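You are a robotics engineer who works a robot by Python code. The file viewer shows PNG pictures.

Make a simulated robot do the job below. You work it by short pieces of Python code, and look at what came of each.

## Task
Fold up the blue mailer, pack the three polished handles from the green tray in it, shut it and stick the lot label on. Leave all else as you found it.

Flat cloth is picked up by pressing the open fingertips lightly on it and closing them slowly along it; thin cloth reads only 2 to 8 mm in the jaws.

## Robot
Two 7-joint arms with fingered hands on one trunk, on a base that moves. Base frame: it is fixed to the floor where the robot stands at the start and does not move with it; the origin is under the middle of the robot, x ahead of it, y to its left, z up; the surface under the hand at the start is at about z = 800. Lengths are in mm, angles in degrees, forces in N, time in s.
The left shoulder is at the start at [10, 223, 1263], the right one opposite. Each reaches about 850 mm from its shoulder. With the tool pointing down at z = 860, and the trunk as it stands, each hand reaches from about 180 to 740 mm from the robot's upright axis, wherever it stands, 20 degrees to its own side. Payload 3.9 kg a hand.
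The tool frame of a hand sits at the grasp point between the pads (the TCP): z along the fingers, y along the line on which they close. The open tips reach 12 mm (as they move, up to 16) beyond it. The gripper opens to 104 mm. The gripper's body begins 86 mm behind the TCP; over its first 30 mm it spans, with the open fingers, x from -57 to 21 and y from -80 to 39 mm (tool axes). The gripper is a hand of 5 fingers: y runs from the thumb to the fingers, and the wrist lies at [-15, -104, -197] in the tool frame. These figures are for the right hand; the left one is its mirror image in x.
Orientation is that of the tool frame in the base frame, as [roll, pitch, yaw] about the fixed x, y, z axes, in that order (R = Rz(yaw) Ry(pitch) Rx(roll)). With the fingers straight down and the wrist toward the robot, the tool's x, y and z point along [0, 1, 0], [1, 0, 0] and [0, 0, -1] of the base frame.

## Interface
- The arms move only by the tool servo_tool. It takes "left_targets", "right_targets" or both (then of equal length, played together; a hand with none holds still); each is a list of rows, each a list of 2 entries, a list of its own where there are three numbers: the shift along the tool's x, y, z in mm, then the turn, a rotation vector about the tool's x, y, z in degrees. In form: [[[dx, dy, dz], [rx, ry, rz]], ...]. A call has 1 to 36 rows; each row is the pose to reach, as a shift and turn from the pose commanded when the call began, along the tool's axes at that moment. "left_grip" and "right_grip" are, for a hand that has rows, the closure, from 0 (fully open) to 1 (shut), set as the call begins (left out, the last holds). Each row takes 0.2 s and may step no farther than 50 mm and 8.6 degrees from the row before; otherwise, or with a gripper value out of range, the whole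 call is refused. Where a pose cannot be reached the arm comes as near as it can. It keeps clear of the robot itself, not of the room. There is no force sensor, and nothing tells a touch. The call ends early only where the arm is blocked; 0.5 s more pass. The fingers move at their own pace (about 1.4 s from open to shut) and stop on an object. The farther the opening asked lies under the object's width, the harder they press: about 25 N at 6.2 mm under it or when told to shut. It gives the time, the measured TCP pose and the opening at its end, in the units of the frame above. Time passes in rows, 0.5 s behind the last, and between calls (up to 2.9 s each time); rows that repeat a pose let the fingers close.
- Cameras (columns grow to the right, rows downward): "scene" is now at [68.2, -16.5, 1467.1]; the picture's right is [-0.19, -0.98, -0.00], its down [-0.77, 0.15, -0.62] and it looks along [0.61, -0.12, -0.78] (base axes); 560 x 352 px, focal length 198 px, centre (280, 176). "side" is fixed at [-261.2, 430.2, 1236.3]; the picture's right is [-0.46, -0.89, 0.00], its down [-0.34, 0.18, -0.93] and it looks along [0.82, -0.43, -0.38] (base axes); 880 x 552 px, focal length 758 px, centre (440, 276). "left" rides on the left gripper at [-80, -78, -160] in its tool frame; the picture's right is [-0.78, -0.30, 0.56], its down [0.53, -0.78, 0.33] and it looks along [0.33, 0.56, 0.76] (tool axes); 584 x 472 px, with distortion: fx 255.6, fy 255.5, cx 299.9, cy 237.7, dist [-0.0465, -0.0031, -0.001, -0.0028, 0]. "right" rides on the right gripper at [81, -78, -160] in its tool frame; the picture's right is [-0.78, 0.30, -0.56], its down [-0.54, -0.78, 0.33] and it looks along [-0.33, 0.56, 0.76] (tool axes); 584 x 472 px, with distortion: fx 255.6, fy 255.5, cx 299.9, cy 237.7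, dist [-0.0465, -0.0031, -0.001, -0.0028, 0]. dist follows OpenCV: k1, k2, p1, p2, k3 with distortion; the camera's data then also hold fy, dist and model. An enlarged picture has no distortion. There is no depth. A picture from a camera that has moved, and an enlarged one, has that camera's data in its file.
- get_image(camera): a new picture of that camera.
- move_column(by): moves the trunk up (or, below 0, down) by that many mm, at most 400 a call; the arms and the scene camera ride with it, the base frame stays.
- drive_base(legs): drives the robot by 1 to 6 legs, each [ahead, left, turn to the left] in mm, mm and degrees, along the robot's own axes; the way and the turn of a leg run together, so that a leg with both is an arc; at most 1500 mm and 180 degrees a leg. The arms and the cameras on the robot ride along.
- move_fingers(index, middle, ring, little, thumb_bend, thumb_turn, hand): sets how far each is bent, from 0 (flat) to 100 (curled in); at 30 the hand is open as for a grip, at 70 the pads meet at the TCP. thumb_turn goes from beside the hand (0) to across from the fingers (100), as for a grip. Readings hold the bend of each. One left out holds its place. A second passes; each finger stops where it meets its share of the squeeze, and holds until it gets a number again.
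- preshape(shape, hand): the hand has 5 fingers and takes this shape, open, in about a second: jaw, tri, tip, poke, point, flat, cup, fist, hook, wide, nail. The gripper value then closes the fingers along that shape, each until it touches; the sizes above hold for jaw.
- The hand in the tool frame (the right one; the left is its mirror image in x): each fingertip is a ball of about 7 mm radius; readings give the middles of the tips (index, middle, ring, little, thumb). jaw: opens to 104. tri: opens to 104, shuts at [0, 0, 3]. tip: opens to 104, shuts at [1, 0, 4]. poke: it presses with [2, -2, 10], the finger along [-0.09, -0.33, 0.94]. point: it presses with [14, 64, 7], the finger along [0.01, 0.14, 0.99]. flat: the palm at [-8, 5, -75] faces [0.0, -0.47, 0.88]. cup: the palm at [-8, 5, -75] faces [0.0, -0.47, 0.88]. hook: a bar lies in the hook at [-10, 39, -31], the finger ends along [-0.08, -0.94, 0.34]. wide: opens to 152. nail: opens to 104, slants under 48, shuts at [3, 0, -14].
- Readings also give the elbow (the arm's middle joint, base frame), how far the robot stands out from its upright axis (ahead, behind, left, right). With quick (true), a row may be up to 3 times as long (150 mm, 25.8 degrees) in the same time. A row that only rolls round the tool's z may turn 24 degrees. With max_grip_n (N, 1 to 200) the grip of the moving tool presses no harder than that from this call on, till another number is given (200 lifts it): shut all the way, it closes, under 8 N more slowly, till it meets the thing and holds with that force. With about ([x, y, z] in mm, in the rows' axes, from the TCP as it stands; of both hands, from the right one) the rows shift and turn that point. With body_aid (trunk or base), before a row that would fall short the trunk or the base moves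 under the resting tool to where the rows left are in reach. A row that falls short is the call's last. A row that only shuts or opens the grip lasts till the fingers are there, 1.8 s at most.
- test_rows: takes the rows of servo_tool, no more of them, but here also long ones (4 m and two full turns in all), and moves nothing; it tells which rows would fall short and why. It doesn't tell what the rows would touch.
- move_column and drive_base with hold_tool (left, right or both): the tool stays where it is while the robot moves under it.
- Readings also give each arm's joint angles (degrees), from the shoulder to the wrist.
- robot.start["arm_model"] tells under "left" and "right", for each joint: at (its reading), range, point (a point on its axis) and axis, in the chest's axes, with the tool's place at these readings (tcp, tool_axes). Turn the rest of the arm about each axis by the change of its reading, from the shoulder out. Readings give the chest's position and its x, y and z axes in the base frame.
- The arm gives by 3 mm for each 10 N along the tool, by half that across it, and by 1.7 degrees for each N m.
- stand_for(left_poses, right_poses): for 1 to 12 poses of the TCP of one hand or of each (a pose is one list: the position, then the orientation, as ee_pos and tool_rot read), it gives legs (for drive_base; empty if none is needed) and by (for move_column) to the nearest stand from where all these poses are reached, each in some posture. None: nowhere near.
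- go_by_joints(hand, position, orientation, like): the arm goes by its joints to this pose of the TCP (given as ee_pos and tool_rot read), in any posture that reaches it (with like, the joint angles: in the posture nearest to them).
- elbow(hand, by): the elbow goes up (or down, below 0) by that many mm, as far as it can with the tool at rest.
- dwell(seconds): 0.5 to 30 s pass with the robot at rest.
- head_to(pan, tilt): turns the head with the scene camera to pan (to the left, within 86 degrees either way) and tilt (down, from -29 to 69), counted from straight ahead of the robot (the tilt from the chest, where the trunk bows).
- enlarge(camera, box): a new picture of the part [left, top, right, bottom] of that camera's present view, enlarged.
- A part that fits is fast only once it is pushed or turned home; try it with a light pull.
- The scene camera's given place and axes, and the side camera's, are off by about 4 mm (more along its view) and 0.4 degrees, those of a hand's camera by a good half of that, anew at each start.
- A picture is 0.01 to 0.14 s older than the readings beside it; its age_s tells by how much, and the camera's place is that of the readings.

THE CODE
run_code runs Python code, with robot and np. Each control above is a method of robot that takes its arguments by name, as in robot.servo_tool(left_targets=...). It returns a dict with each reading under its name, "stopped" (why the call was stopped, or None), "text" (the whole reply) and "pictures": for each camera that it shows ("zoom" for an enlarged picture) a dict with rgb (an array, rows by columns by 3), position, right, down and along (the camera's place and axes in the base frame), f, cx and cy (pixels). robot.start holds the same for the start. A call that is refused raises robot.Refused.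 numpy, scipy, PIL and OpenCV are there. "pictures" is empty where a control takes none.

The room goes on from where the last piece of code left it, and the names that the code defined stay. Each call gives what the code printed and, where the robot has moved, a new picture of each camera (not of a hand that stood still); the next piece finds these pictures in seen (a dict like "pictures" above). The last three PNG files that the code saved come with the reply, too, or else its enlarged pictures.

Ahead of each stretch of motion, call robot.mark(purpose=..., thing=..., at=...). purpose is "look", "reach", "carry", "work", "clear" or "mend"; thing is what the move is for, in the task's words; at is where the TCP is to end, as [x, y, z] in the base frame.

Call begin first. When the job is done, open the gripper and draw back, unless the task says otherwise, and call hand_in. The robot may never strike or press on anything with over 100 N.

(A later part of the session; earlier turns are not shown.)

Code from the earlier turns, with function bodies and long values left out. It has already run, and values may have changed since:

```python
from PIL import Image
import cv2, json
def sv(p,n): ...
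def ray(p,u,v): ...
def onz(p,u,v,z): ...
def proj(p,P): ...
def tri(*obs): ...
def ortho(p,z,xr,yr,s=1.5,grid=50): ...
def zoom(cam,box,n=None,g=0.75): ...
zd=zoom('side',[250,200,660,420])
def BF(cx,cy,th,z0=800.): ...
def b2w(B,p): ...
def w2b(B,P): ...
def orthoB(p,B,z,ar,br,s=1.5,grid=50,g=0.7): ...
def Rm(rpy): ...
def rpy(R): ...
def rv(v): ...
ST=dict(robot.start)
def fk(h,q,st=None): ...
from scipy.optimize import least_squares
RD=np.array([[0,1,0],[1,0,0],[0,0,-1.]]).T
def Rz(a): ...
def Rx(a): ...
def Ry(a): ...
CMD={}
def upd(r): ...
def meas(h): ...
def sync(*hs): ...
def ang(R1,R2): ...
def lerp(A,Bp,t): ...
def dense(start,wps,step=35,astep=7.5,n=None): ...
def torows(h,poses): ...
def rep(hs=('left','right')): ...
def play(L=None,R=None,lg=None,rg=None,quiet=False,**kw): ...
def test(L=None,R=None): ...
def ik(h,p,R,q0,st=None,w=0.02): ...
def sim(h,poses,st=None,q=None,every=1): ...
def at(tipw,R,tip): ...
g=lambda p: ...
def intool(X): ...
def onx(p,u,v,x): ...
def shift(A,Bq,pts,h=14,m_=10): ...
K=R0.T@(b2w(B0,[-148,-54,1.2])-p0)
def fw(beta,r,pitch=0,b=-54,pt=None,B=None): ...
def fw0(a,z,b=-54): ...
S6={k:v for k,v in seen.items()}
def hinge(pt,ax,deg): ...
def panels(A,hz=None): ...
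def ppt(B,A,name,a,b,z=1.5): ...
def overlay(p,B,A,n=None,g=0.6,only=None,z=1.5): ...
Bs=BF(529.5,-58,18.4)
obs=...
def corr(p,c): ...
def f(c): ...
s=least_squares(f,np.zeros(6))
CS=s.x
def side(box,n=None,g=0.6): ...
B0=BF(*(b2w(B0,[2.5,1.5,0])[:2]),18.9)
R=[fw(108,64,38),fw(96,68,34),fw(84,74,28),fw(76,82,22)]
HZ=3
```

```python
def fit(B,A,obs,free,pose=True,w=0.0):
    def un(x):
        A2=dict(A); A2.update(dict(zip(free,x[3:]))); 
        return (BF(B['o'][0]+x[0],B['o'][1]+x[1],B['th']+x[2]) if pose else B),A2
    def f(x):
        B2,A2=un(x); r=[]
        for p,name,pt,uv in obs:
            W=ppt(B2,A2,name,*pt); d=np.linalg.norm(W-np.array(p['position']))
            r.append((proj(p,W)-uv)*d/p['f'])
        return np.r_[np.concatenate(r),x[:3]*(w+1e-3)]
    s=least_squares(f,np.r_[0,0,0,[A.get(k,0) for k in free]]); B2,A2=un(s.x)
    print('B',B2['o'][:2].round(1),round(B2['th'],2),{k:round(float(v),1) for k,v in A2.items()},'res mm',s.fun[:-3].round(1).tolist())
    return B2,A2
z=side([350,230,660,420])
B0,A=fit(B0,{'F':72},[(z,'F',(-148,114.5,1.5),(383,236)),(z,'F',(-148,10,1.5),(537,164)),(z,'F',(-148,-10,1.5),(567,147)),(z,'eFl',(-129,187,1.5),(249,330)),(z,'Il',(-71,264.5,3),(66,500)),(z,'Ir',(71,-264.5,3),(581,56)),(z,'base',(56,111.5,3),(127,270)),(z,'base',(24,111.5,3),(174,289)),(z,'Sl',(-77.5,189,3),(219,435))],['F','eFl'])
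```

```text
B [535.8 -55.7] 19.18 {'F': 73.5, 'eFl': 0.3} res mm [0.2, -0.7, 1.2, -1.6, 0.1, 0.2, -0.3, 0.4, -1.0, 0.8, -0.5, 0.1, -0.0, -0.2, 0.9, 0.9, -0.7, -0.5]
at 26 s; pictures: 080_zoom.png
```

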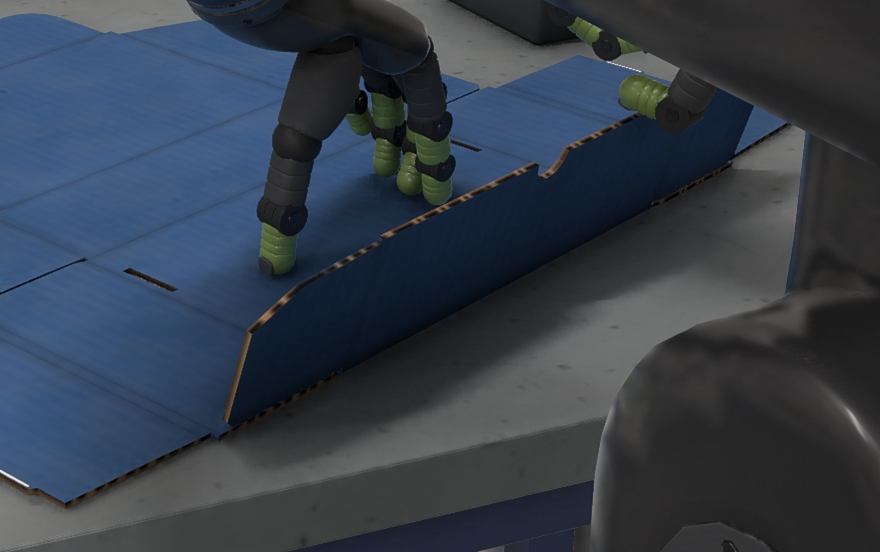

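```python
def fw(beta,r,pitch=0,b=-54,pt=None,B=None):
    B=B or B0; t=np.radians(beta)
    return at(b2w(B,[-76.5-r*np.cos(t),b,3+r*np.sin(t)]),B['R']@Ry(-pitch)@RD,K if pt is None else pt)
R=[fw(60,80,26,-66),fw(54,65,30,-78)]+[fw(be,r,p,-80) for be,r,p in [(68,62,32),(85,61,34),(102,60,36),(117,60,38),(128,60,38),(136,60,38)]]
robot.mark(purpose='work',thing='front wall of the blue mailer',at=R[-1][0].tolist())
play(R=R)
overlay(side([350,230,660,420]),B0,{'F':138},'a.png',only=['F','eFl','eFr']);
R=[fw(be,r,p,-80) for be,r,p in [(122,62,36),(104,66,32),(88,76,26),(78,90,20)]]
robot.mark(purpose='clear',thing='front wall of the blue mailer',at=R[-1][0].tolist())
play(R=R)
overlay(side([350,230,660,420]),B0,{'F':90},'b.png',only=['F','eFl','eFr']);
```

```text
right pos [ 548.4 -137.9  852.8] rpy [1.418e+02 1.000e-01 1.094e+02] err [-2.8  0.3  2.3] aerr 0.3 gap 13.0 
   q [0.7, 24.0, -14.6, 95.7, 37.1, -15.3, -14.4] elbow [66.9, -292.8, 962.4] 
   bend [92.0, 93.0, 95.0, 96.0, 50.0, 100.0] tips [[3.8, -15.3, -43.2], [-9.3, -3.9, -46.5], [-25.7, -7.0, -54.9], [-37.4, -8.1, -61.9], [2.0, -21.6, -16.4]]
right pos [ 490.3 -157.1  891.5] rpy [159.9   0.2 109.4] err [-3.2  1.2  1.3] aerr 0.3 gap 13.7 
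   q [-2.1, 23.6, -5.4, 114.8, 29.1, -51.4, -5.3] elbow [55.1, -294.8, 963.2] 
   bend [92.0, 93.0, 95.0, 96.0, 50.0, 100.0] tips [[3.8, -15.3, -43.2], [-9.3, -3.9, -46.5], [-25.7, -7.0, -54.9], [-37.4, -8.1, -61.9], [1.7, -23.0, -14.7]]
at 29 s; pictures: scene, right, side, a.png, b.png
```

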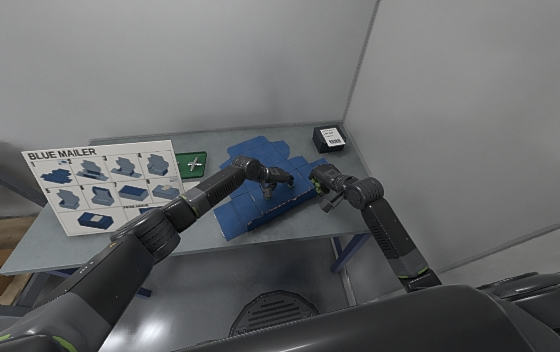

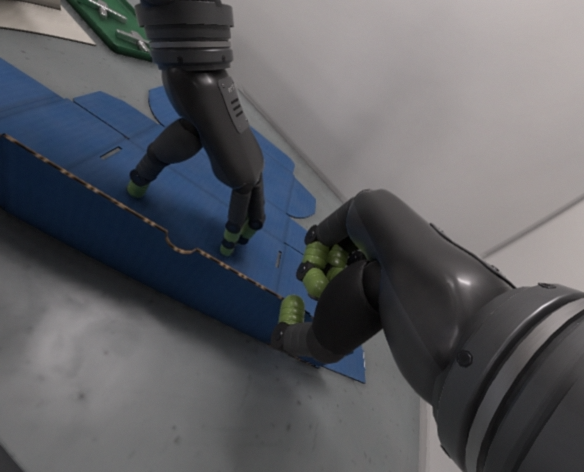

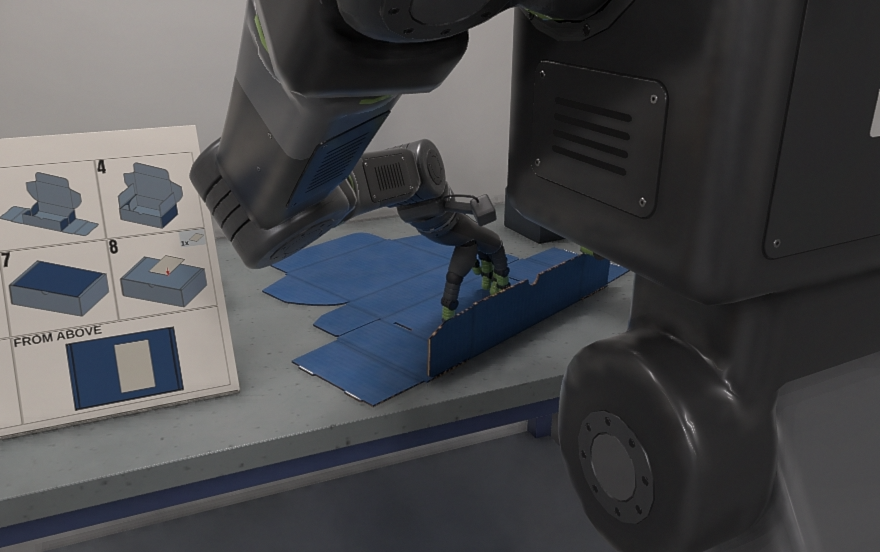

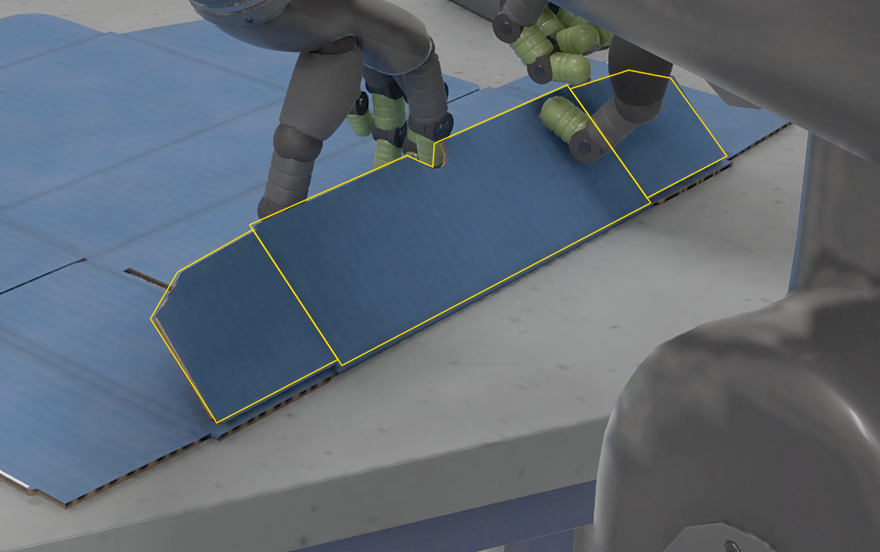

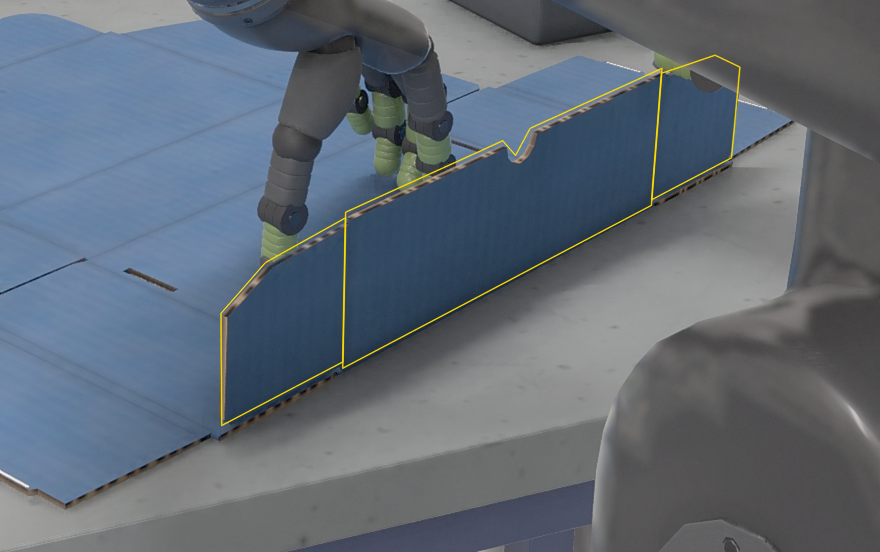

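```python
HZ=2.2
B1=BF(408,-20,-4.3)
def Lpin(B,a,b,z,pitch=0): return (b2w(B,[a,b,z]),B['R']@Ry(-pitch)@RD)
# ladle: z_tool toward +b and 'dn' degrees down, x_tool toward +a
def Rlad(B,dn=12,yaw=0,roll=0):
    z=np.array([0,np.cos(np.radians(dn)),-np.sin(np.radians(dn))]); x=np.array([1.,0,0]); y=np.cross(z,x)
    return B['R']@Ry(-roll)@Rz(yaw)@np.array([x,y,z]).T
print(Rlad(BF(0,0,0)).round(2))
Lw=[(CMD['left'][0]+[0,0,60],CMD['left'][1]),Lpin(B0,-70,-30,105),Lpin(B0,-78,-30,45),Lpin(B1,-70,-30,155),Lpin(B1,-39,-30,10)]
tipL=np.array([-43,72,-27.])
Rw=[(b2w(B0,[-90,-200,130]),B0['R']@Rz(-20)@RD),at(b2w(B1,[152,-190,40]),Rlad(B1),tipL),at(b2w(B1,[152,-120,17]),Rlad(B1),tipL),at(b2w(B1,[86,-110,65]),Rlad(B1),tipL),at(b2w(B1,[40,-95,50]),Rlad(B1),tipL)]
for dx in (0,55):
    print('--- base back by',dx)
    sh=lambda W:[(p+[dx,0,0],R) for p,R in W]
    test(L=sh(Lw)); test(R=sh(Rw))
sim('left',dense(CMD['left'],Lw),every=3); sim('right',dense(CMD['right'],Rw),every=3)
```

```text
[[ 1.    0.    0.  ]
 [ 0.   -0.21  0.98]
 [ 0.   -0.98 -0.21]]
--- base back by 0
every row is in reach
left fingertips at the last pose, as now bent (base frame): [[419.0, -56.0, 807.0], [420.0, -39.0, 807.0], [423.0, -22.0, 811.0], [423.0, -7.0, 828.0], [314.0, -42.0, 808.0]]
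every row is in reach
right fingertips at the last pose, as now bent (base frame): [[486.0, -118.0, 939.0], [472.0, -124.0, 929.0], [456.0, -130.0, 934.0], [443.0, -135.0, 936.0], [486.0, -89.0, 941.0]]
--- base back by 55
every row is in reach
left fingertips at the last pose, as now bent (base frame): [[474.0, -56.0, 808.0], [475.0, -39.0, 808.0], [478.0, -22.0, 812.0], [478.0, -7.0, 829.0], [369.0, -42.0, 808.0]]
right hand would fall short: row 2, 3 (row 2: the arm is stretched; short by 7.0 mm and 6.0 degrees; another posture of the arm reaches the last pose; with body_aid the robot looks for a place from which the rows are in reach)
right fingertips at the last pose, as now bent (base frame): [[541.0, -118.0, 939.0], [527.0, -124.0, 929.0], [511.0, -130.0, 934.0], [498.0, -135.0, 936.0], [541.0, -89.0, 941.0]]
0 tcp [534. -41. 839.] q [ 55.   4. -71.  59.  68. -50. -27.] e 0.0 0.0 elb [ 315.  286. 1079.] wr [ 516.   63. 1037.]
3 tcp [525. -52. 873.] q [ 54.   5. -70.  72.  48. -55.   5.] e 0.0 0.0 elb [ 312.  296. 1075.] wr [ 478.   42. 1070.]
6 tcp [511. -68. 882.] q [ 50.   1. -69.  78.  26. -66.  36.] e 0.0 0.0 elb [ 298.  273. 1057.] wr [ 433.    2. 1079.]
9 tcp [498. -84. 891.] q [ 47.  -6. -69.  78.  11. -80.  58.] e 0.0 0.0 elb [ 286.  230. 1049.] wr [ 399.  -48. 1089.]
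12 tcp [ 485. -100.  901.] q [ 46. -16. -68.  70.   1. -94.  76.] e 0.0 0.0 elb [ 273.  177. 1054.] wr [ 380. -103. 1098.]
15 tcp [ 472. -109.  848.] q [ 42. -21. -70.  59.  -4. -91.  87.] e 0.0 0.0 elb [ 251.  150. 1047.] wr [ 369. -130. 1045.]
18 tcp [400. -75. 903.] q [  39.   -9.  -74.   92.   -1. -105.   79.] e 0.0 0.0 elb [ 251.  216. 1018.] wr [ 295.  -73. 1100.]
21 tcp [339. -45. 942.] q [  38.   -2.  -76.  113.    2. -113.   73.] e 0.0 0.0 elb [ 251.  252. 1011.] wr [ 236.  -22. 1140.]
24 tcp [360. -46. 843.] q [ 34.   2. -81. 100.  -2. -95.  77.] e 0.0 0.0 elb [230. 275. 993.] wr [ 257.  -24. 1040.]
25 tcp [367. -47. 810.] q [ 33.   2. -82.  95.  -3. -89.  78.] e 0.0 0.0 elb [224. 276. 989.] wr [ 264.  -24. 1007.]
0 tcp [ 499. -188.  900.] q [  2.  25.  -3. 114.  28. -60.  -1.] e 0.0 0.0 elb [  75. -298.  966.] wr [ 356. -241. 1064.]
3 tcp [ 517. -274.  930.] q [ 16.  29.  -0. 106.  26. -83.   9.] e 0.0 0.0 elb [ 144. -319.  993.] wr [ 413. -288. 1128.]
6 tcp [ 531. -256.  925.] q [ 25.  23.   1.  95.  25. -94.  22.] e 0.0 0.0 elb [ 189. -291.  999.] wr [ 460. -291. 1135.]
9 tcp [ 545. -239.  920.] q [  32.   18.    4.   83.   25. -101.   34.] e 0.0 0.0 elb [ 226. -268. 1012.] wr [ 502. -303. 1130.]
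12 tcp [ 559. -222.  916.] q [  38.   15.    9.   71.   25. -105.   46.] e 0.0 0.0 elb [ 253. -250. 1027.] wr [ 535. -321. 1115.]
15 tcp [ 573. -205.  911.] q [  43.   12.   15.   59.   26. -106.   58.] e 0.0 0.0 elb [ 273. -238. 1042.] wr [ 555. -338. 1090.]
18 tcp [ 587. -188.  906.] q [  45.   11.   22.   49.   28. -106.   72.] e 0.0 0.0 elb [ 285. -231. 1052.] wr [ 563. -350. 1058.]
21 tcp [ 596. -115.  882.] q [  43.    3.   23.   49.   27. -101.   79.] e 0.0 0.0 elb [ 281. -189. 1039.] wr [ 569. -285. 1026.]
24 tcp [517. -92. 925.] q [  28.   -1.   19.   84.   35. -115.   92.] e 0.0 0.0 elb [ 214. -166.  983.] wr [ 489. -262. 1068.]
25 tcp [487. -80. 915.] q [  22.   -1.   17.   91.   36. -115.   94.] e 0.0 0.0 elb [ 184. -161.  967.] wr [ 459. -249. 1058.]
at 29 s; pictures: scene, side
```

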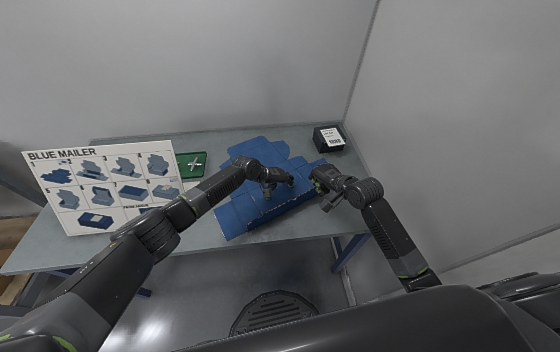

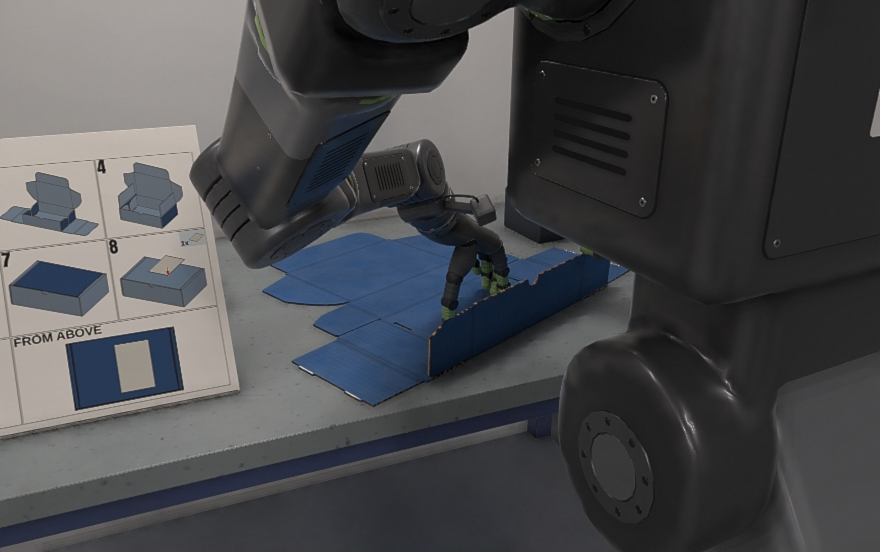

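```python
Rwait=at(b2w(B1,[152,-185,120]),Rlad(B1,dn=14,roll=10),tipL)
L=dense(CMD['left'],[(CMD['left'][0]+[0,0,75],CMD['left'][1]@rv([0,0,-20])),Lpin(B0,-72,-5,98),Lpin(B0,-78,-5,88),Lpin(B0,-78,-5,44)],n=22)
R=dense(CMD['right'],[(b2w(B0,[-90,-195,135]),B0['R']@Rz(-15)@Ry(-10)@RD),Rwait],n=22)
print(max(ang(a[1],b[1]) for a,b in zip(L,L[1:])),max(ang(a[1],b[1]) for a,b in zip(R,R[1:])))
for i in range(0,22,3): print(i,w2b(B0,L[i][0]).round(0),rpy(L[i][1]).round(0),w2b(B0,R[i][0]).round(0))
test(L,R)
```

```text
4.668534174963334 6.515012321231508
0 [ 4. 15. 23.] [180.   0.  23.] [ -78. -111.  101.]
3 [ 4. 15. 76.] [180.   0.  37.] [ -90. -195.  135.]
6 [-10.  11.  84.] [180.   0.  51.] [ -75. -184.  144.]
9 [-25.   7.  87.] [180.   0.  65.] [ -59. -172.  153.]
12 [-40.   3.  91.] [180.   0.  79.] [ -44. -161.  162.]
15 [-55.  -1.  94.] [180.   0.  93.] [ -28. -150.  172.]
18 [-70.  -4.  97.] [180.   0. 107.] [ -13. -138.  181.]
21 [-78.  -5.  44.] [180.   0. 109.] [   3. -127.  190.]
every row is in reach
left fingertips at the last pose, as now bent (base frame): [[515.0, -73.0, 842.0], [510.0, -57.0, 842.0], [505.0, -40.0, 846.0], [499.0, -27.0, 863.0], [413.0, -102.0, 842.0]]
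right fingertips at the last pose, as now bent (base frame): [[575.0, -212.0, 1016.0], [564.0, -218.0, 1004.0], [546.0, -224.0, 1006.0], [534.0, -229.0, 1007.0], [575.0, -183.0, 1017.0]]
at 29 s; pictures: scene, side
```

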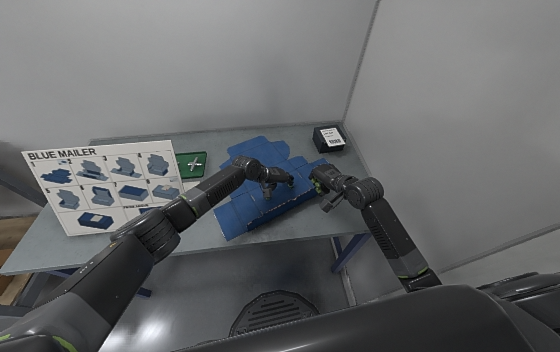

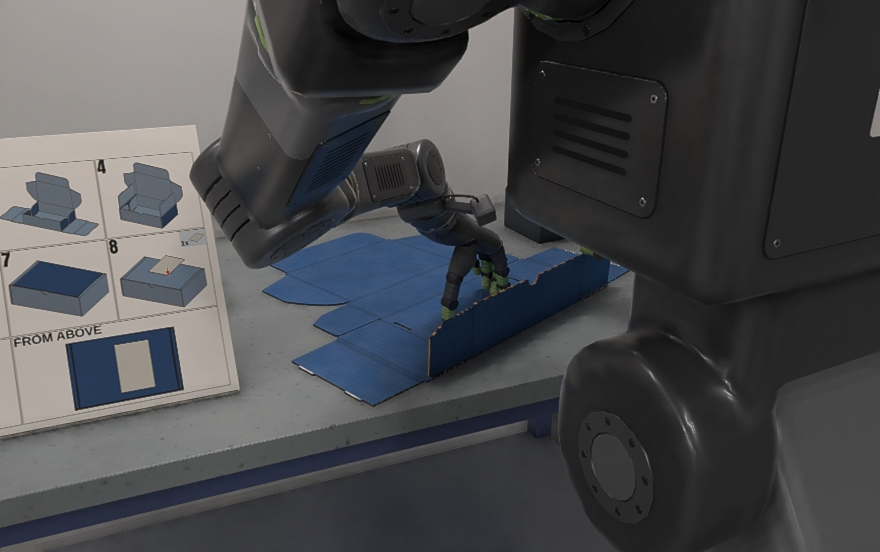

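```python
L=dense(CMD['left'],[(CMD['left'][0]+[0,0,80],CMD['left'][1]@rv([0,0,-20])),Lpin(B0,-72,-5,104),Lpin(B0,-78,-5,92),Lpin(B0,-78,-5,44)],n=21)
R=dense(CMD['right'],[(b2w(B0,[-90,-195,135]),B0['R']@Rz(-15)@Ry(-10)@RD),Rwait],n=21)
robot.mark(purpose='reach',thing='front wall of the blue mailer',at=L[-1][0].tolist())
play(L,R,lg=0.65)
r=upd(robot.move_fingers(index=19,middle=19,ring=19,little=19,thumb_bend=0,thumb_turn=0,hand='right')); rep(['right'])
```

```text
left pos [462.1 -85.5 845.9] rpy [-1.799e+02  1.000e-01  1.089e+02] err [-1.6  0.5  1.9] aerr 0.3 gap 35.7 
   q [54.6, -12.3, -89.7, 69.0, 18.4, -93.0, 102.4] elbow [302.8, 193.3, 1080.6] 
   bend [56.0, 56.0, 56.0, 56.0, 56.0, 100.0] tips [[-6.0, 24.6, 3.9], [11.5, 24.7, 4.6], [27.0, 26.2, -0.3], [43.3, 28.1, -11.7], [-0.2, -26.1, 2.2]]
right pos [ 579.1 -174.5  990.8] rpy [-104.2  -10.2   -4.3] err [-1.1  0.2  1. ] aerr 0.3 gap 13.7 
   q [37.1, 18.0, 7.6, 75.4, 52.3, -106.3, 93.2] elbow [248.3, -269.5, 1030.4] 
   bend [92.0, 93.0, 95.0, 96.0, 50.0, 100.0] tips [[3.8, -15.3, -43.2], [-9.3, -3.9, -46.5], [-25.7, -7.0, -54.9], [-37.4, -8.1, -61.9], [1.7, -23.0, -14.7]]
right pos [ 578.7 -174.   990.9] rpy [-104.2  -10.1   -4.3] err [-1.5  0.7  1.1] aerr 0.2 gap 107.5 
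   q [37.2, 18.0, 7.6, 75.4, 52.2, -106.5, 93.2] elbow [250.1, -266.8, 1027.2] 
   bend [50.0, 50.0, 60.0, 67.0, 0.0, 71.0] tips [[5.6, 36.6, -3.2], [-10.8, 38.4, -6.4], [-26.2, 29.2, -13.7], [-40.0, 22.3, -27.4], [42.8, -79.2, -15.4]]
at 36 s; pictures: scene, right, left, side
```

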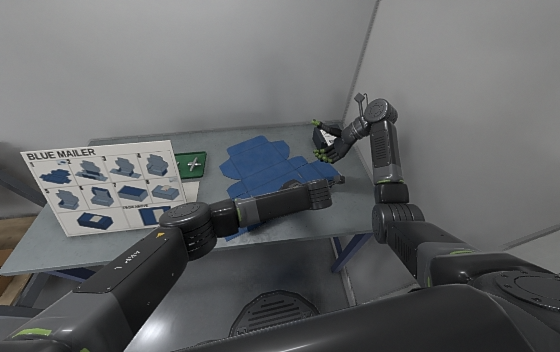

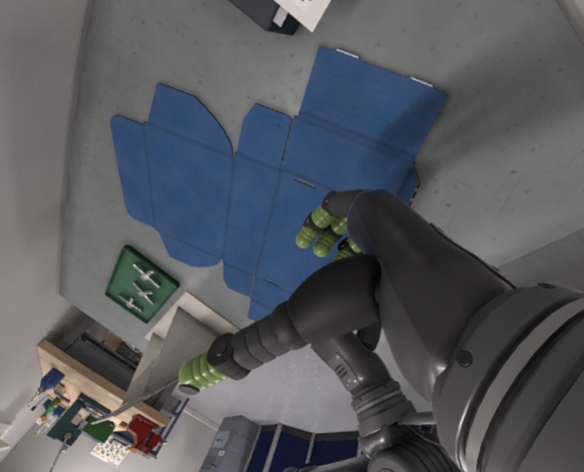

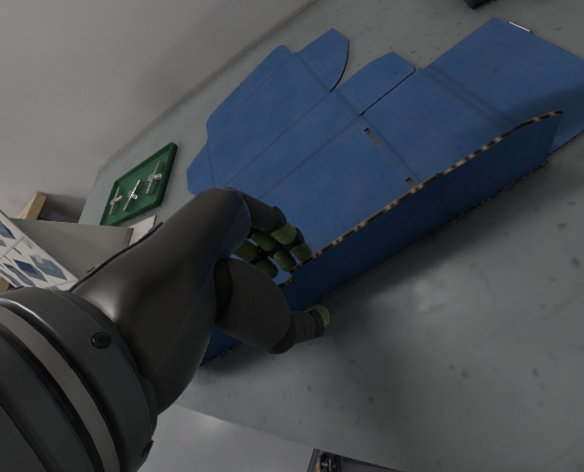

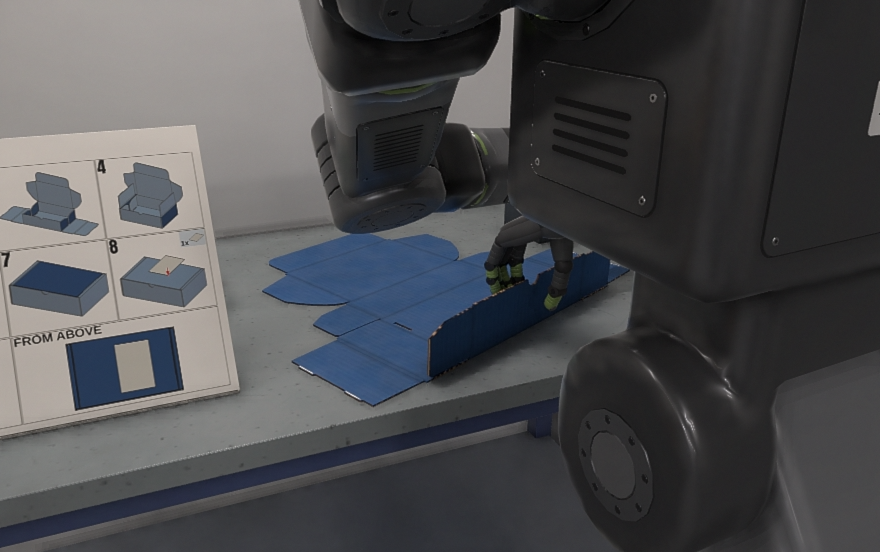

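```python
robot.mark(purpose='reach',thing='front wall of the blue mailer',at=CMD['left'][0].tolist())
play(L=[CMD['left']],lg=1.0)
L=dense(CMD['left'],[Lpin(B0,-84,-4,56),Lpin(B1,-66,-5,100),Lpin(B1,-72,-5,146)],step=18,astep=4)
robot.mark(purpose='carry',thing='blue mailer',at=L[-1][0].tolist())
test(L=L); play(L=L); rep(['right'])
```

```text
left pos [462.2 -85.5 846.3] rpy [-180.     0.2  108.8] err [-1.5  0.5  2.3] aerr 0.4 gap 0.1 
   q [54.6, -12.2, -89.7, 69.1, 18.4, -93.0, 102.4] elbow [302.8, 193.3, 1080.6] 
   bend [70.0, 71.0, 71.0, 72.0, 68.0, 100.0] tips [[-7.9, 3.3, 3.8], [10.2, 2.9, 2.8], [28.3, 2.3, 0.8], [42.6, 3.0, -12.0], [0.1, -9.0, 1.9]]
every row is in reach
left fingertips at the last pose, as now bent (base frame): [[337.0, -26.0, 943.0], [338.0, -9.0, 944.0], [338.0, 9.0, 946.0], [340.0, 24.0, 959.0], [325.0, -18.0, 945.0]]
left pos [333.  -18.4 947.4] rpy [179.9   0.   85.7] err [-2.8  1.2  1.4] aerr 0.1 gap 0.1 
   q [59.1, 4.6, -91.5, 119.6, 23.1, -109.8, 97.6] elbow [330.1, 290.6, 1095.1] 
   bend [69.0, 71.0, 72.0, 72.0, 68.0, 100.0] tips [[-6.2, 3.8, 5.0], [10.2, 2.9, 2.8], [26.4, -1.0, -0.4], [42.6, 3.0, -12.0], [-1.0, -7.9, 2.0]]
right pos [ 578.7 -174.   990.8] rpy [-104.2  -10.1   -4.3] err [-1.5  0.7  1. ] aerr 0.2 gap 161.8 
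   q [37.2, 18.1, 7.6, 75.3, 52.2, -106.4, 93.0] elbow [250.1, -266.8, 1027.2] 
   bend [21.0, 19.0, 19.0, 18.0, 0.0, 5.0] tips [[8.1, 70.3, -2.7], [-11.4, 78.0, 0.3], [-29.3, 75.7, -5.9], [-46.9, 65.5, -24.9], [107.5, -45.9, -89.8]]
at 41 s; pictures: scene, right, left, side
```

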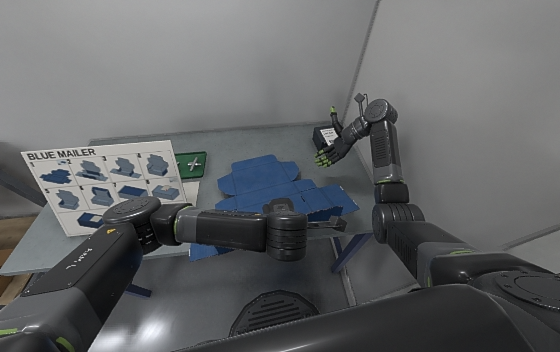

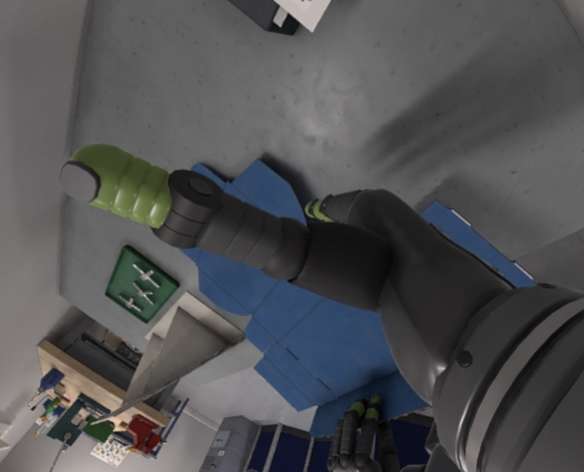

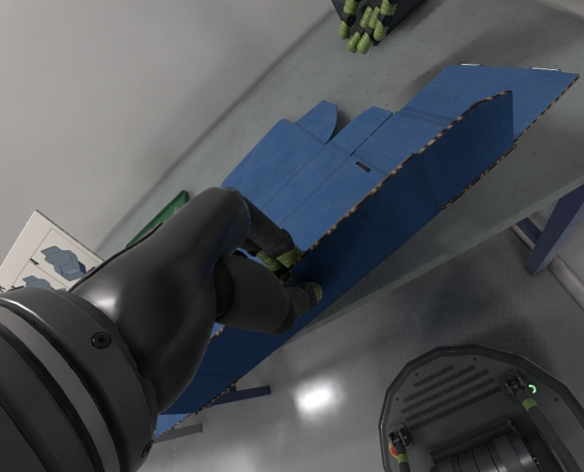

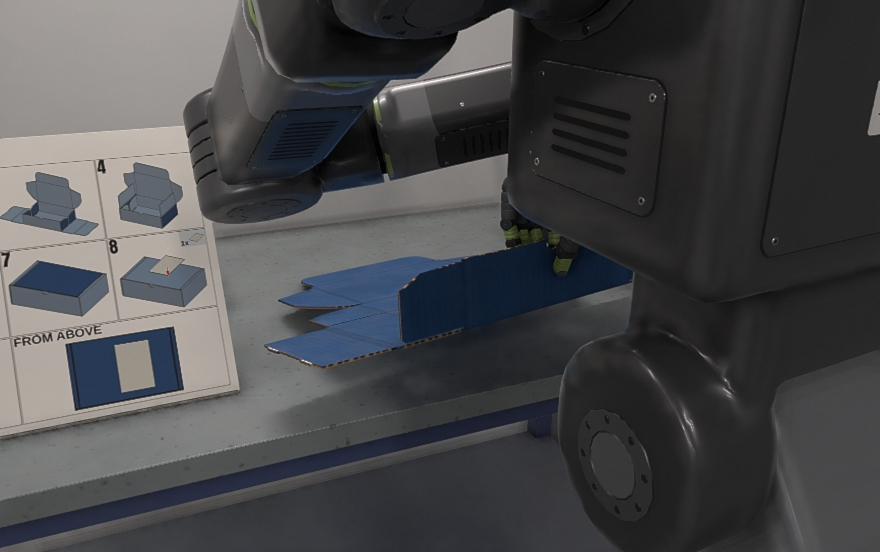

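```python
S7={k:v for k,v in seen.items()}
za=zoom('left',[240,50,480,200],'a.png',0.6); zb=zoom('scene',[205,140,375,240],'b.png',0.7); zc=side([250,230,520,390],'c.png')
```

```text
at 41 s; pictures: a.png, b.png, c.png
```

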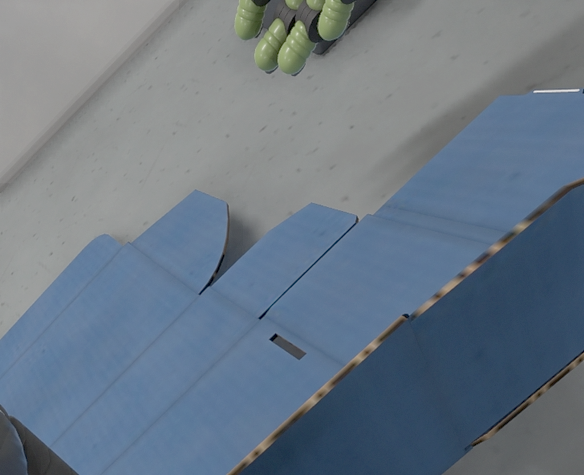

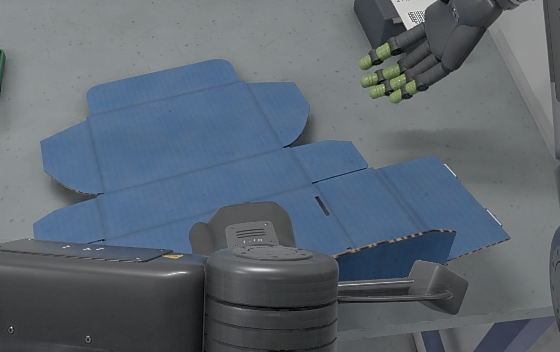

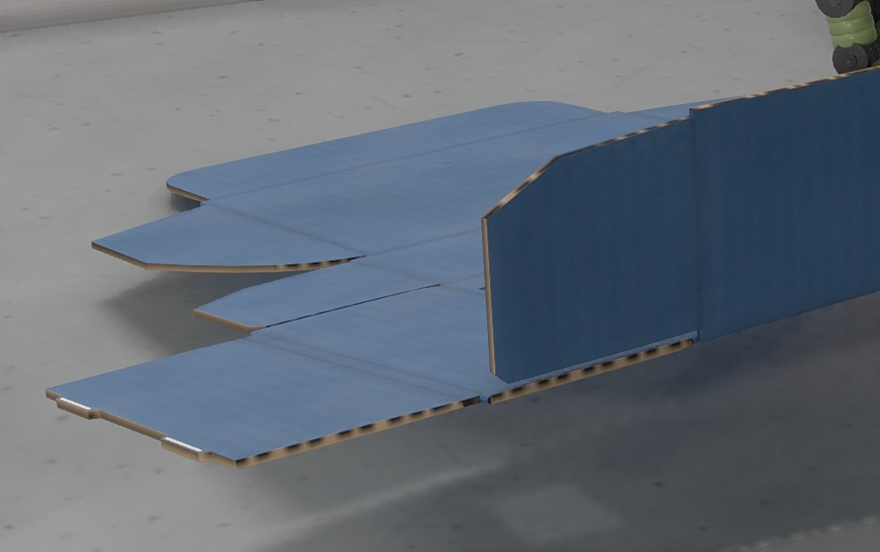

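```python
for n,a,b in [('notch apex',(201,293),(285,147)),('ear corner',(311,203),(353,142)),('flap far corner',(196,189),(294,82)),('flap near corner',(228,204),(310,107)),('slit root',(261,317),(307,186)),('side back corner',(497,97),(436,155))]:
    X,e=tri((za,*a),(zb,*b)); print(n,w2b(B1,X).round(1),e)
for n,a,b in [('L notch',(364,257),(102,194)),('L flap far',(93,242),(41,141)),('L flap near',(146,263),(43,168)),('L ear',(195,310),(34,224))]:
    X,e=tri((zc,*a),(zb,*b)); print(n,w2b(B1,X).round(1),e)
p,R_=meas('right')
for t in ST['right_fingertips']: print(w2b(B1,p+R_@np.array(t)).round(1))
tips=np.array(ST['right_fingertips'])
for dn in (5,12,20):
  for roll in (0,-8):
    Rr=B1['R'].T@Rlad(B1,dn=dn,roll=roll); print(dn,roll,[(Rr@(t-tips[2])).round(0).tolist() for t in list(tips)+[np.array([-15,-104,-197]),np.array([-8,5,-75]),np.array([81,-78,-160])]])
```

```text
notch apex [155.7 -62.4  44. ] [0.1, 0.1]
ear corner [ 147.2 -142.1   52. ] [0.4, 0.4]
flap far corner [283.3 -97.   18. ] [1.2, 1.2]
flap near corner [ 226.8 -107.6   29.7] [1.0, 1.0]
slit root [ 95.3 -80.8  51.5] [4.1, 4.1]
side back corner [ 110.7 -229.8   61. ] [0.9, 0.9]
L notch [108.6 151.8  51.5] [1.2, 1.2]
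L flap far [212.  232.6  28.9] [0.5, 0.5]
L flap near [161.2 223.   39.9] [1.5, 1.5]
L ear [ 75.6 223.2  57.2] [0.3, 0.3]
[ 201.6 -160.6  125.8]
[ 183.8 -159.6  114.3]
[ 165.5 -165.1  114.8]
[ 145.7 -181.   126.1]
[ 275.9 -216.6  275.1]
5 0 [[37.0, 4.0, 5.0], [18.0, 6.0, -3.0], [0.0, 0.0, 0.0], [-18.0, -18.0, 12.0], [137.0, -73.0, 128.0], [14.0, -175.0, 196.0], [21.0, -63.0, 76.0], [110.0, -140.0, 167.0]]
5 -8 [[38.0, 4.0, -0.0], [17.0, 6.0, -5.0], [0.0, 0.0, 0.0], [-16.0, -18.0, 14.0], [153.0, -73.0, 108.0], [41.0, -175.0, 192.0], [32.0, -63.0, 73.0], [132.0, -140.0, 150.0]]
12 0 [[37.0, 4.0, 5.0], [18.0, 6.0, -4.0], [0.0, 0.0, 0.0], [-18.0, -16.0, 14.0], [137.0, -57.0, 136.0], [14.0, -150.0, 216.0], [21.0, -53.0, 84.0], [110.0, -119.0, 182.0]]
12 -8 [[38.0, 4.0, -1.0], [17.0, 6.0, -6.0], [0.0, 0.0, 0.0], [-15.0, -16.0, 16.0], [154.0, -57.0, 116.0], [44.0, -150.0, 211.0], [33.0, -53.0, 80.0], [135.0, -119.0, 165.0]]
20 0 [[37.0, 5.0, 4.0], [18.0, 5.0, -4.0], [0.0, 0.0, 0.0], [-18.0, -14.0, 16.0], [137.0, -37.0, 143.0], [14.0, -118.0, 234.0], [21.0, -41.0, 90.0], [110.0, -92.0, 197.0]]
20 -8 [[38.0, 5.0, -1.0], [17.0, 5.0, -7.0], [0.0, 0.0, 0.0], [-15.0, -14.0, 18.0], [155.0, -37.0, 123.0], [47.0, -118.0, 230.0], [34.0, -41.0, 86.0], [137.0, -92.0, 180.0]]
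at 41 s; pictures: none, as the robot has not moved
```

```python
RING=tips[2].copy(); LIT=tips[3].copy()
Rl=Rlad(B1,dn=9,roll=-6)
g1=at(b2w(B1,[170,-172,16.5]),Rl,RING)
R=dense(CMD['right'],[g1],n=6)
Lg=(b2w(B1,[-72,-8,150]),B1['R']@Rz(-12.5)@RD)
L=[CMD['left']]*3+dense(CMD['left'],[Lg],n=6)
robot.mark(purpose='reach',thing='lid of the blue mailer',at=g1[0].tolist())
test(L,R+[R[-1]]*3); play(L,R)
za=zoom('left',[200,40,480,220],'a.png',0.6); zb=zoom('scene',[215,140,385,240],'b.png',0.7)
```

```text
every row is in reach
left fingertips at the last pose, as now bent (base frame): [[336.0, -28.0, 946.0], [340.0, -13.0, 948.0], [341.0, 5.0, 951.0], [348.0, 19.0, 963.0], [326.0, -20.0, 949.0]]
right fingertips at the last pose, as now bent (base frame): [[601.0, -203.0, 818.0], [581.0, -200.0, 812.0], [563.0, -204.0, 818.0], [545.0, -220.0, 833.0], [707.0, -279.0, 936.0]]
left pos [334.7 -20.5 951.4] rpy [179.7  -0.2  73.4] err [-0.9  2.1  1.4] aerr 0.4 gap 0.1 
   q [61.6, 8.1, -92.1, 122.3, 24.7, -101.3, 88.5] elbow [331.3, 306.4, 1106.2] 
   bend [70.0, 71.0, 72.0, 72.0, 68.0, 100.0] tips [[-6.2, 3.8, 5.0], [11.1, 1.7, 2.8], [26.4, -1.0, -0.4], [42.6, 3.0, -12.0], [-1.0, -7.9, 2.0]]
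right pos [ 601.1 -188.5  888.5] rpy [-98.9   5.9  -4.4] err [-1.6  0.9  1.6] aerr 0.2 gap 161.8 
   q [53.5, 19.3, -0.3, 25.0, 53.3, -96.1, 77.6] elbow [307.0, -273.7, 1097.6] 
   bend [20.0, 19.0, 19.0, 18.0, 0.0, 5.0] tips [[8.1, 70.3, -2.7], [-11.4, 78.0, 0.3], [-29.3, 75.7, -5.9], [-46.9, 65.5, -24.9], [107.5, -45.9, -89.8]]
at 43 s; pictures: scene, right, left, side, a.png, b.png
```

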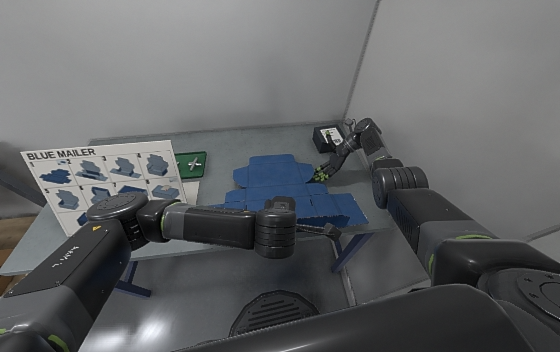

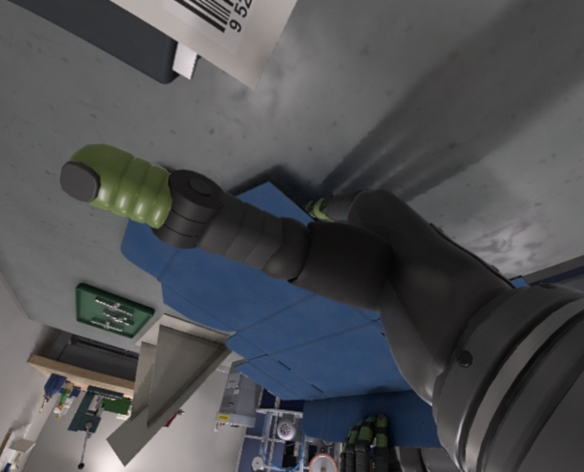

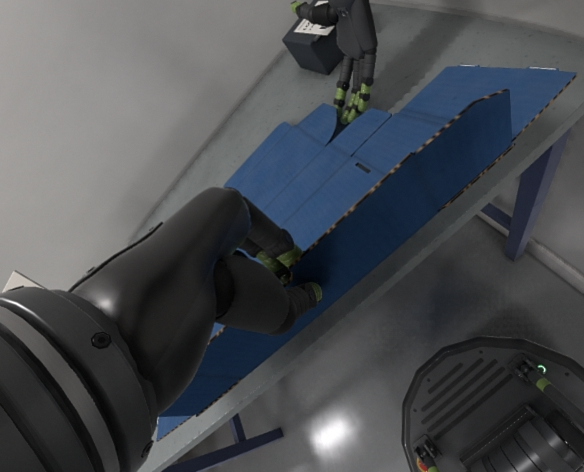

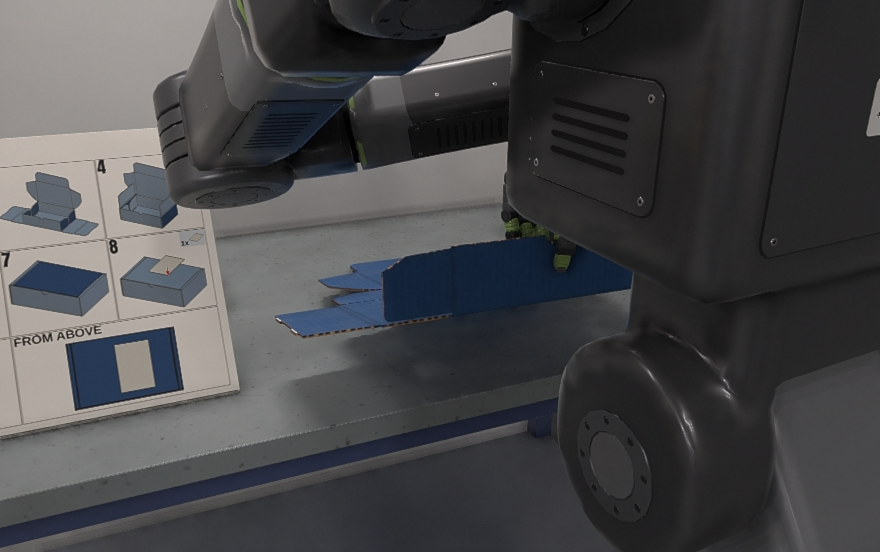

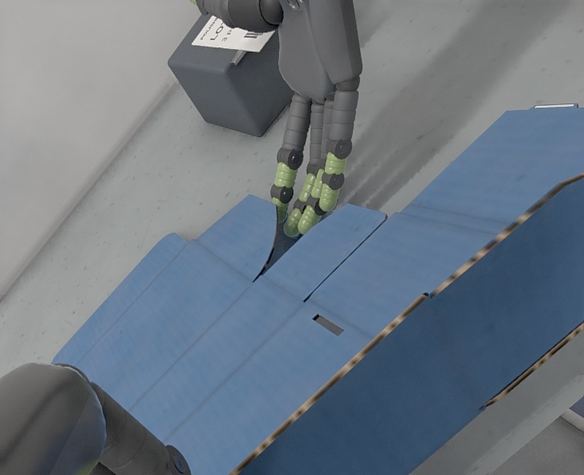

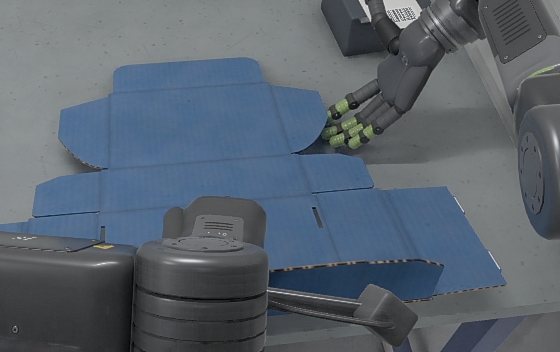

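```python
zc=side([250,230,520,390],'c.png')
for n,a,b in [('notch apex',(254,281),(293,153)),('ear corner',(347,203),(361,157)),('flap far corner',(248,194),(319,92)),('flap near corner',(275,205),(327,115)),('side back corner',(506,111),(447,186))]:
    X,e=tri((za,*a),(zb,*b)); print(n,w2b(B1,X).round(1),e)
print(w2b(B1,onz(zb,109,169,850)).round(1))
p,R_=meas('right')
for t in ST['right_fingertips']: print(w2b(B1,p+R_@np.array(t)).round(1))
```

```text
notch apex [ 142.8 -110.4   41.5] [0.7, 0.7]
ear corner [ 125.7 -189.8   43.1] [1.8, 1.8]
flap far corner [ 249.8 -168.1   24.1] [0.6, 0.6]
flap near corner [ 209.7 -170.8   24.2] [1.7, 1.7]
side back corner [  62.3 -266.5   61.2] [0.8, 0.8]
[139.4 107.7  50. ]
[ 206.1 -167.1   19. ]
[ 185.9 -165.3   13. ]
[ 168.4 -171.    18. ]
[ 152.2 -188.2   32.8]
[ 318.1 -235.4  136.4]
at 43 s; pictures: c.png
```

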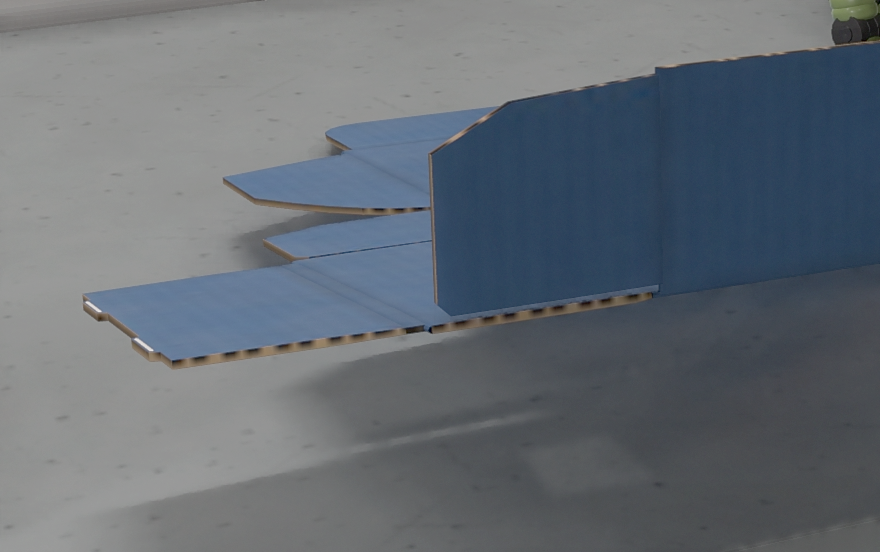

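```python
zoom('left',[305,85,375,145],'a.png',0.5); zoom('scene',[300,160,345,190],'b.png',0.6); zoom('right',[260,170,360,250],'c.png',0.5)
```

```text
at 43 s; pictures: a.png, b.png, c.png
```

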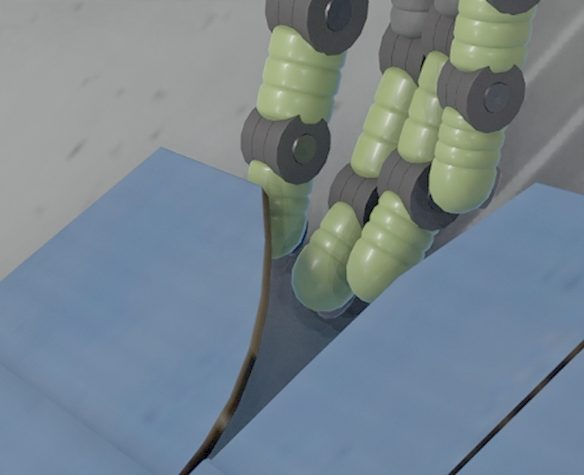

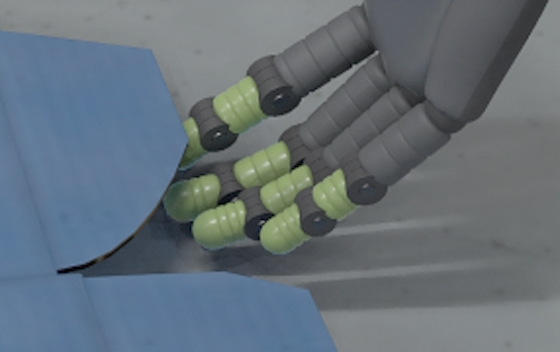

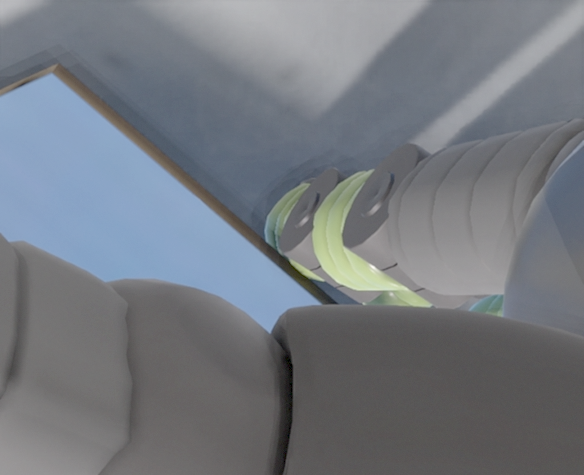

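```python
axis=B1['R']@np.array([430,100,-110.]); axis/=np.linalg.norm(axis)
Lg=(CMD['left'][0]+B1['R']@np.array([4,0,22]),rv(-7*axis)@CMD['left'][1])
print(B1['R'].T@(rv(-7*axis)@(B1['R']@np.array([280,-160,-125.]))))
L=dense(CMD['left'],[Lg],n=4)
Rl=Rlad(B1,dn=2,roll=-4)
g2=at(b2w(B1,[167,-108,17]),Rl,RING)
R=[CMD['right']]*3+dense(CMD['right'],[g2],n=5)
robot.mark(purpose='reach',thing='lid of the blue mailer',at=g2[0].tolist())
play(L,R)
za=zoom('left',[200,40,480,220],'a.png',0.6); zb=zoom('scene',[215,140,385,240],'b.png',0.7)
```

```text
[ 287.80495073 -164.52934606  -98.60732539]
left pos [339.3 -22.2 973. ] rpy [177.3   6.1  74.9] err [-0.3  0.7  1. ] aerr 0.2 gap 0.1 
   q [61.6, 11.2, -89.4, 126.3, 23.2, -99.1, 91.5] elbow [334.2, 327.1, 1108.7] 
   bend [69.0, 72.0, 72.0, 72.0, 68.0, 100.0] tips [[-5.9, 5.7, 4.6], [11.1, 1.7, 2.8], [26.4, -2.4, -0.2], [42.6, 3.0, -12.0], [-1.0, -7.9, 2.0]]
right pos [ 599.3 -133.8  891.6] rpy [-92.    4.2  -4.1] err [-2.2  0.5  1.4] aerr 0.3 gap 163.8 
   q [46.9, 14.9, 3.6, 34.5, 57.0, -95.8, 81.0] elbow [291.3, -249.1, 1062.6] 
   bend [17.0, 19.0, 19.0, 18.0, 0.0, 5.0] tips [[7.2, 79.0, -6.7], [-11.4, 78.0, 0.3], [-29.3, 75.7, -5.9], [-46.9, 65.5, -24.9], [107.5, -45.9, -89.8]]
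at 45 s; pictures: scene, right, left, side, a.png, b.png
```

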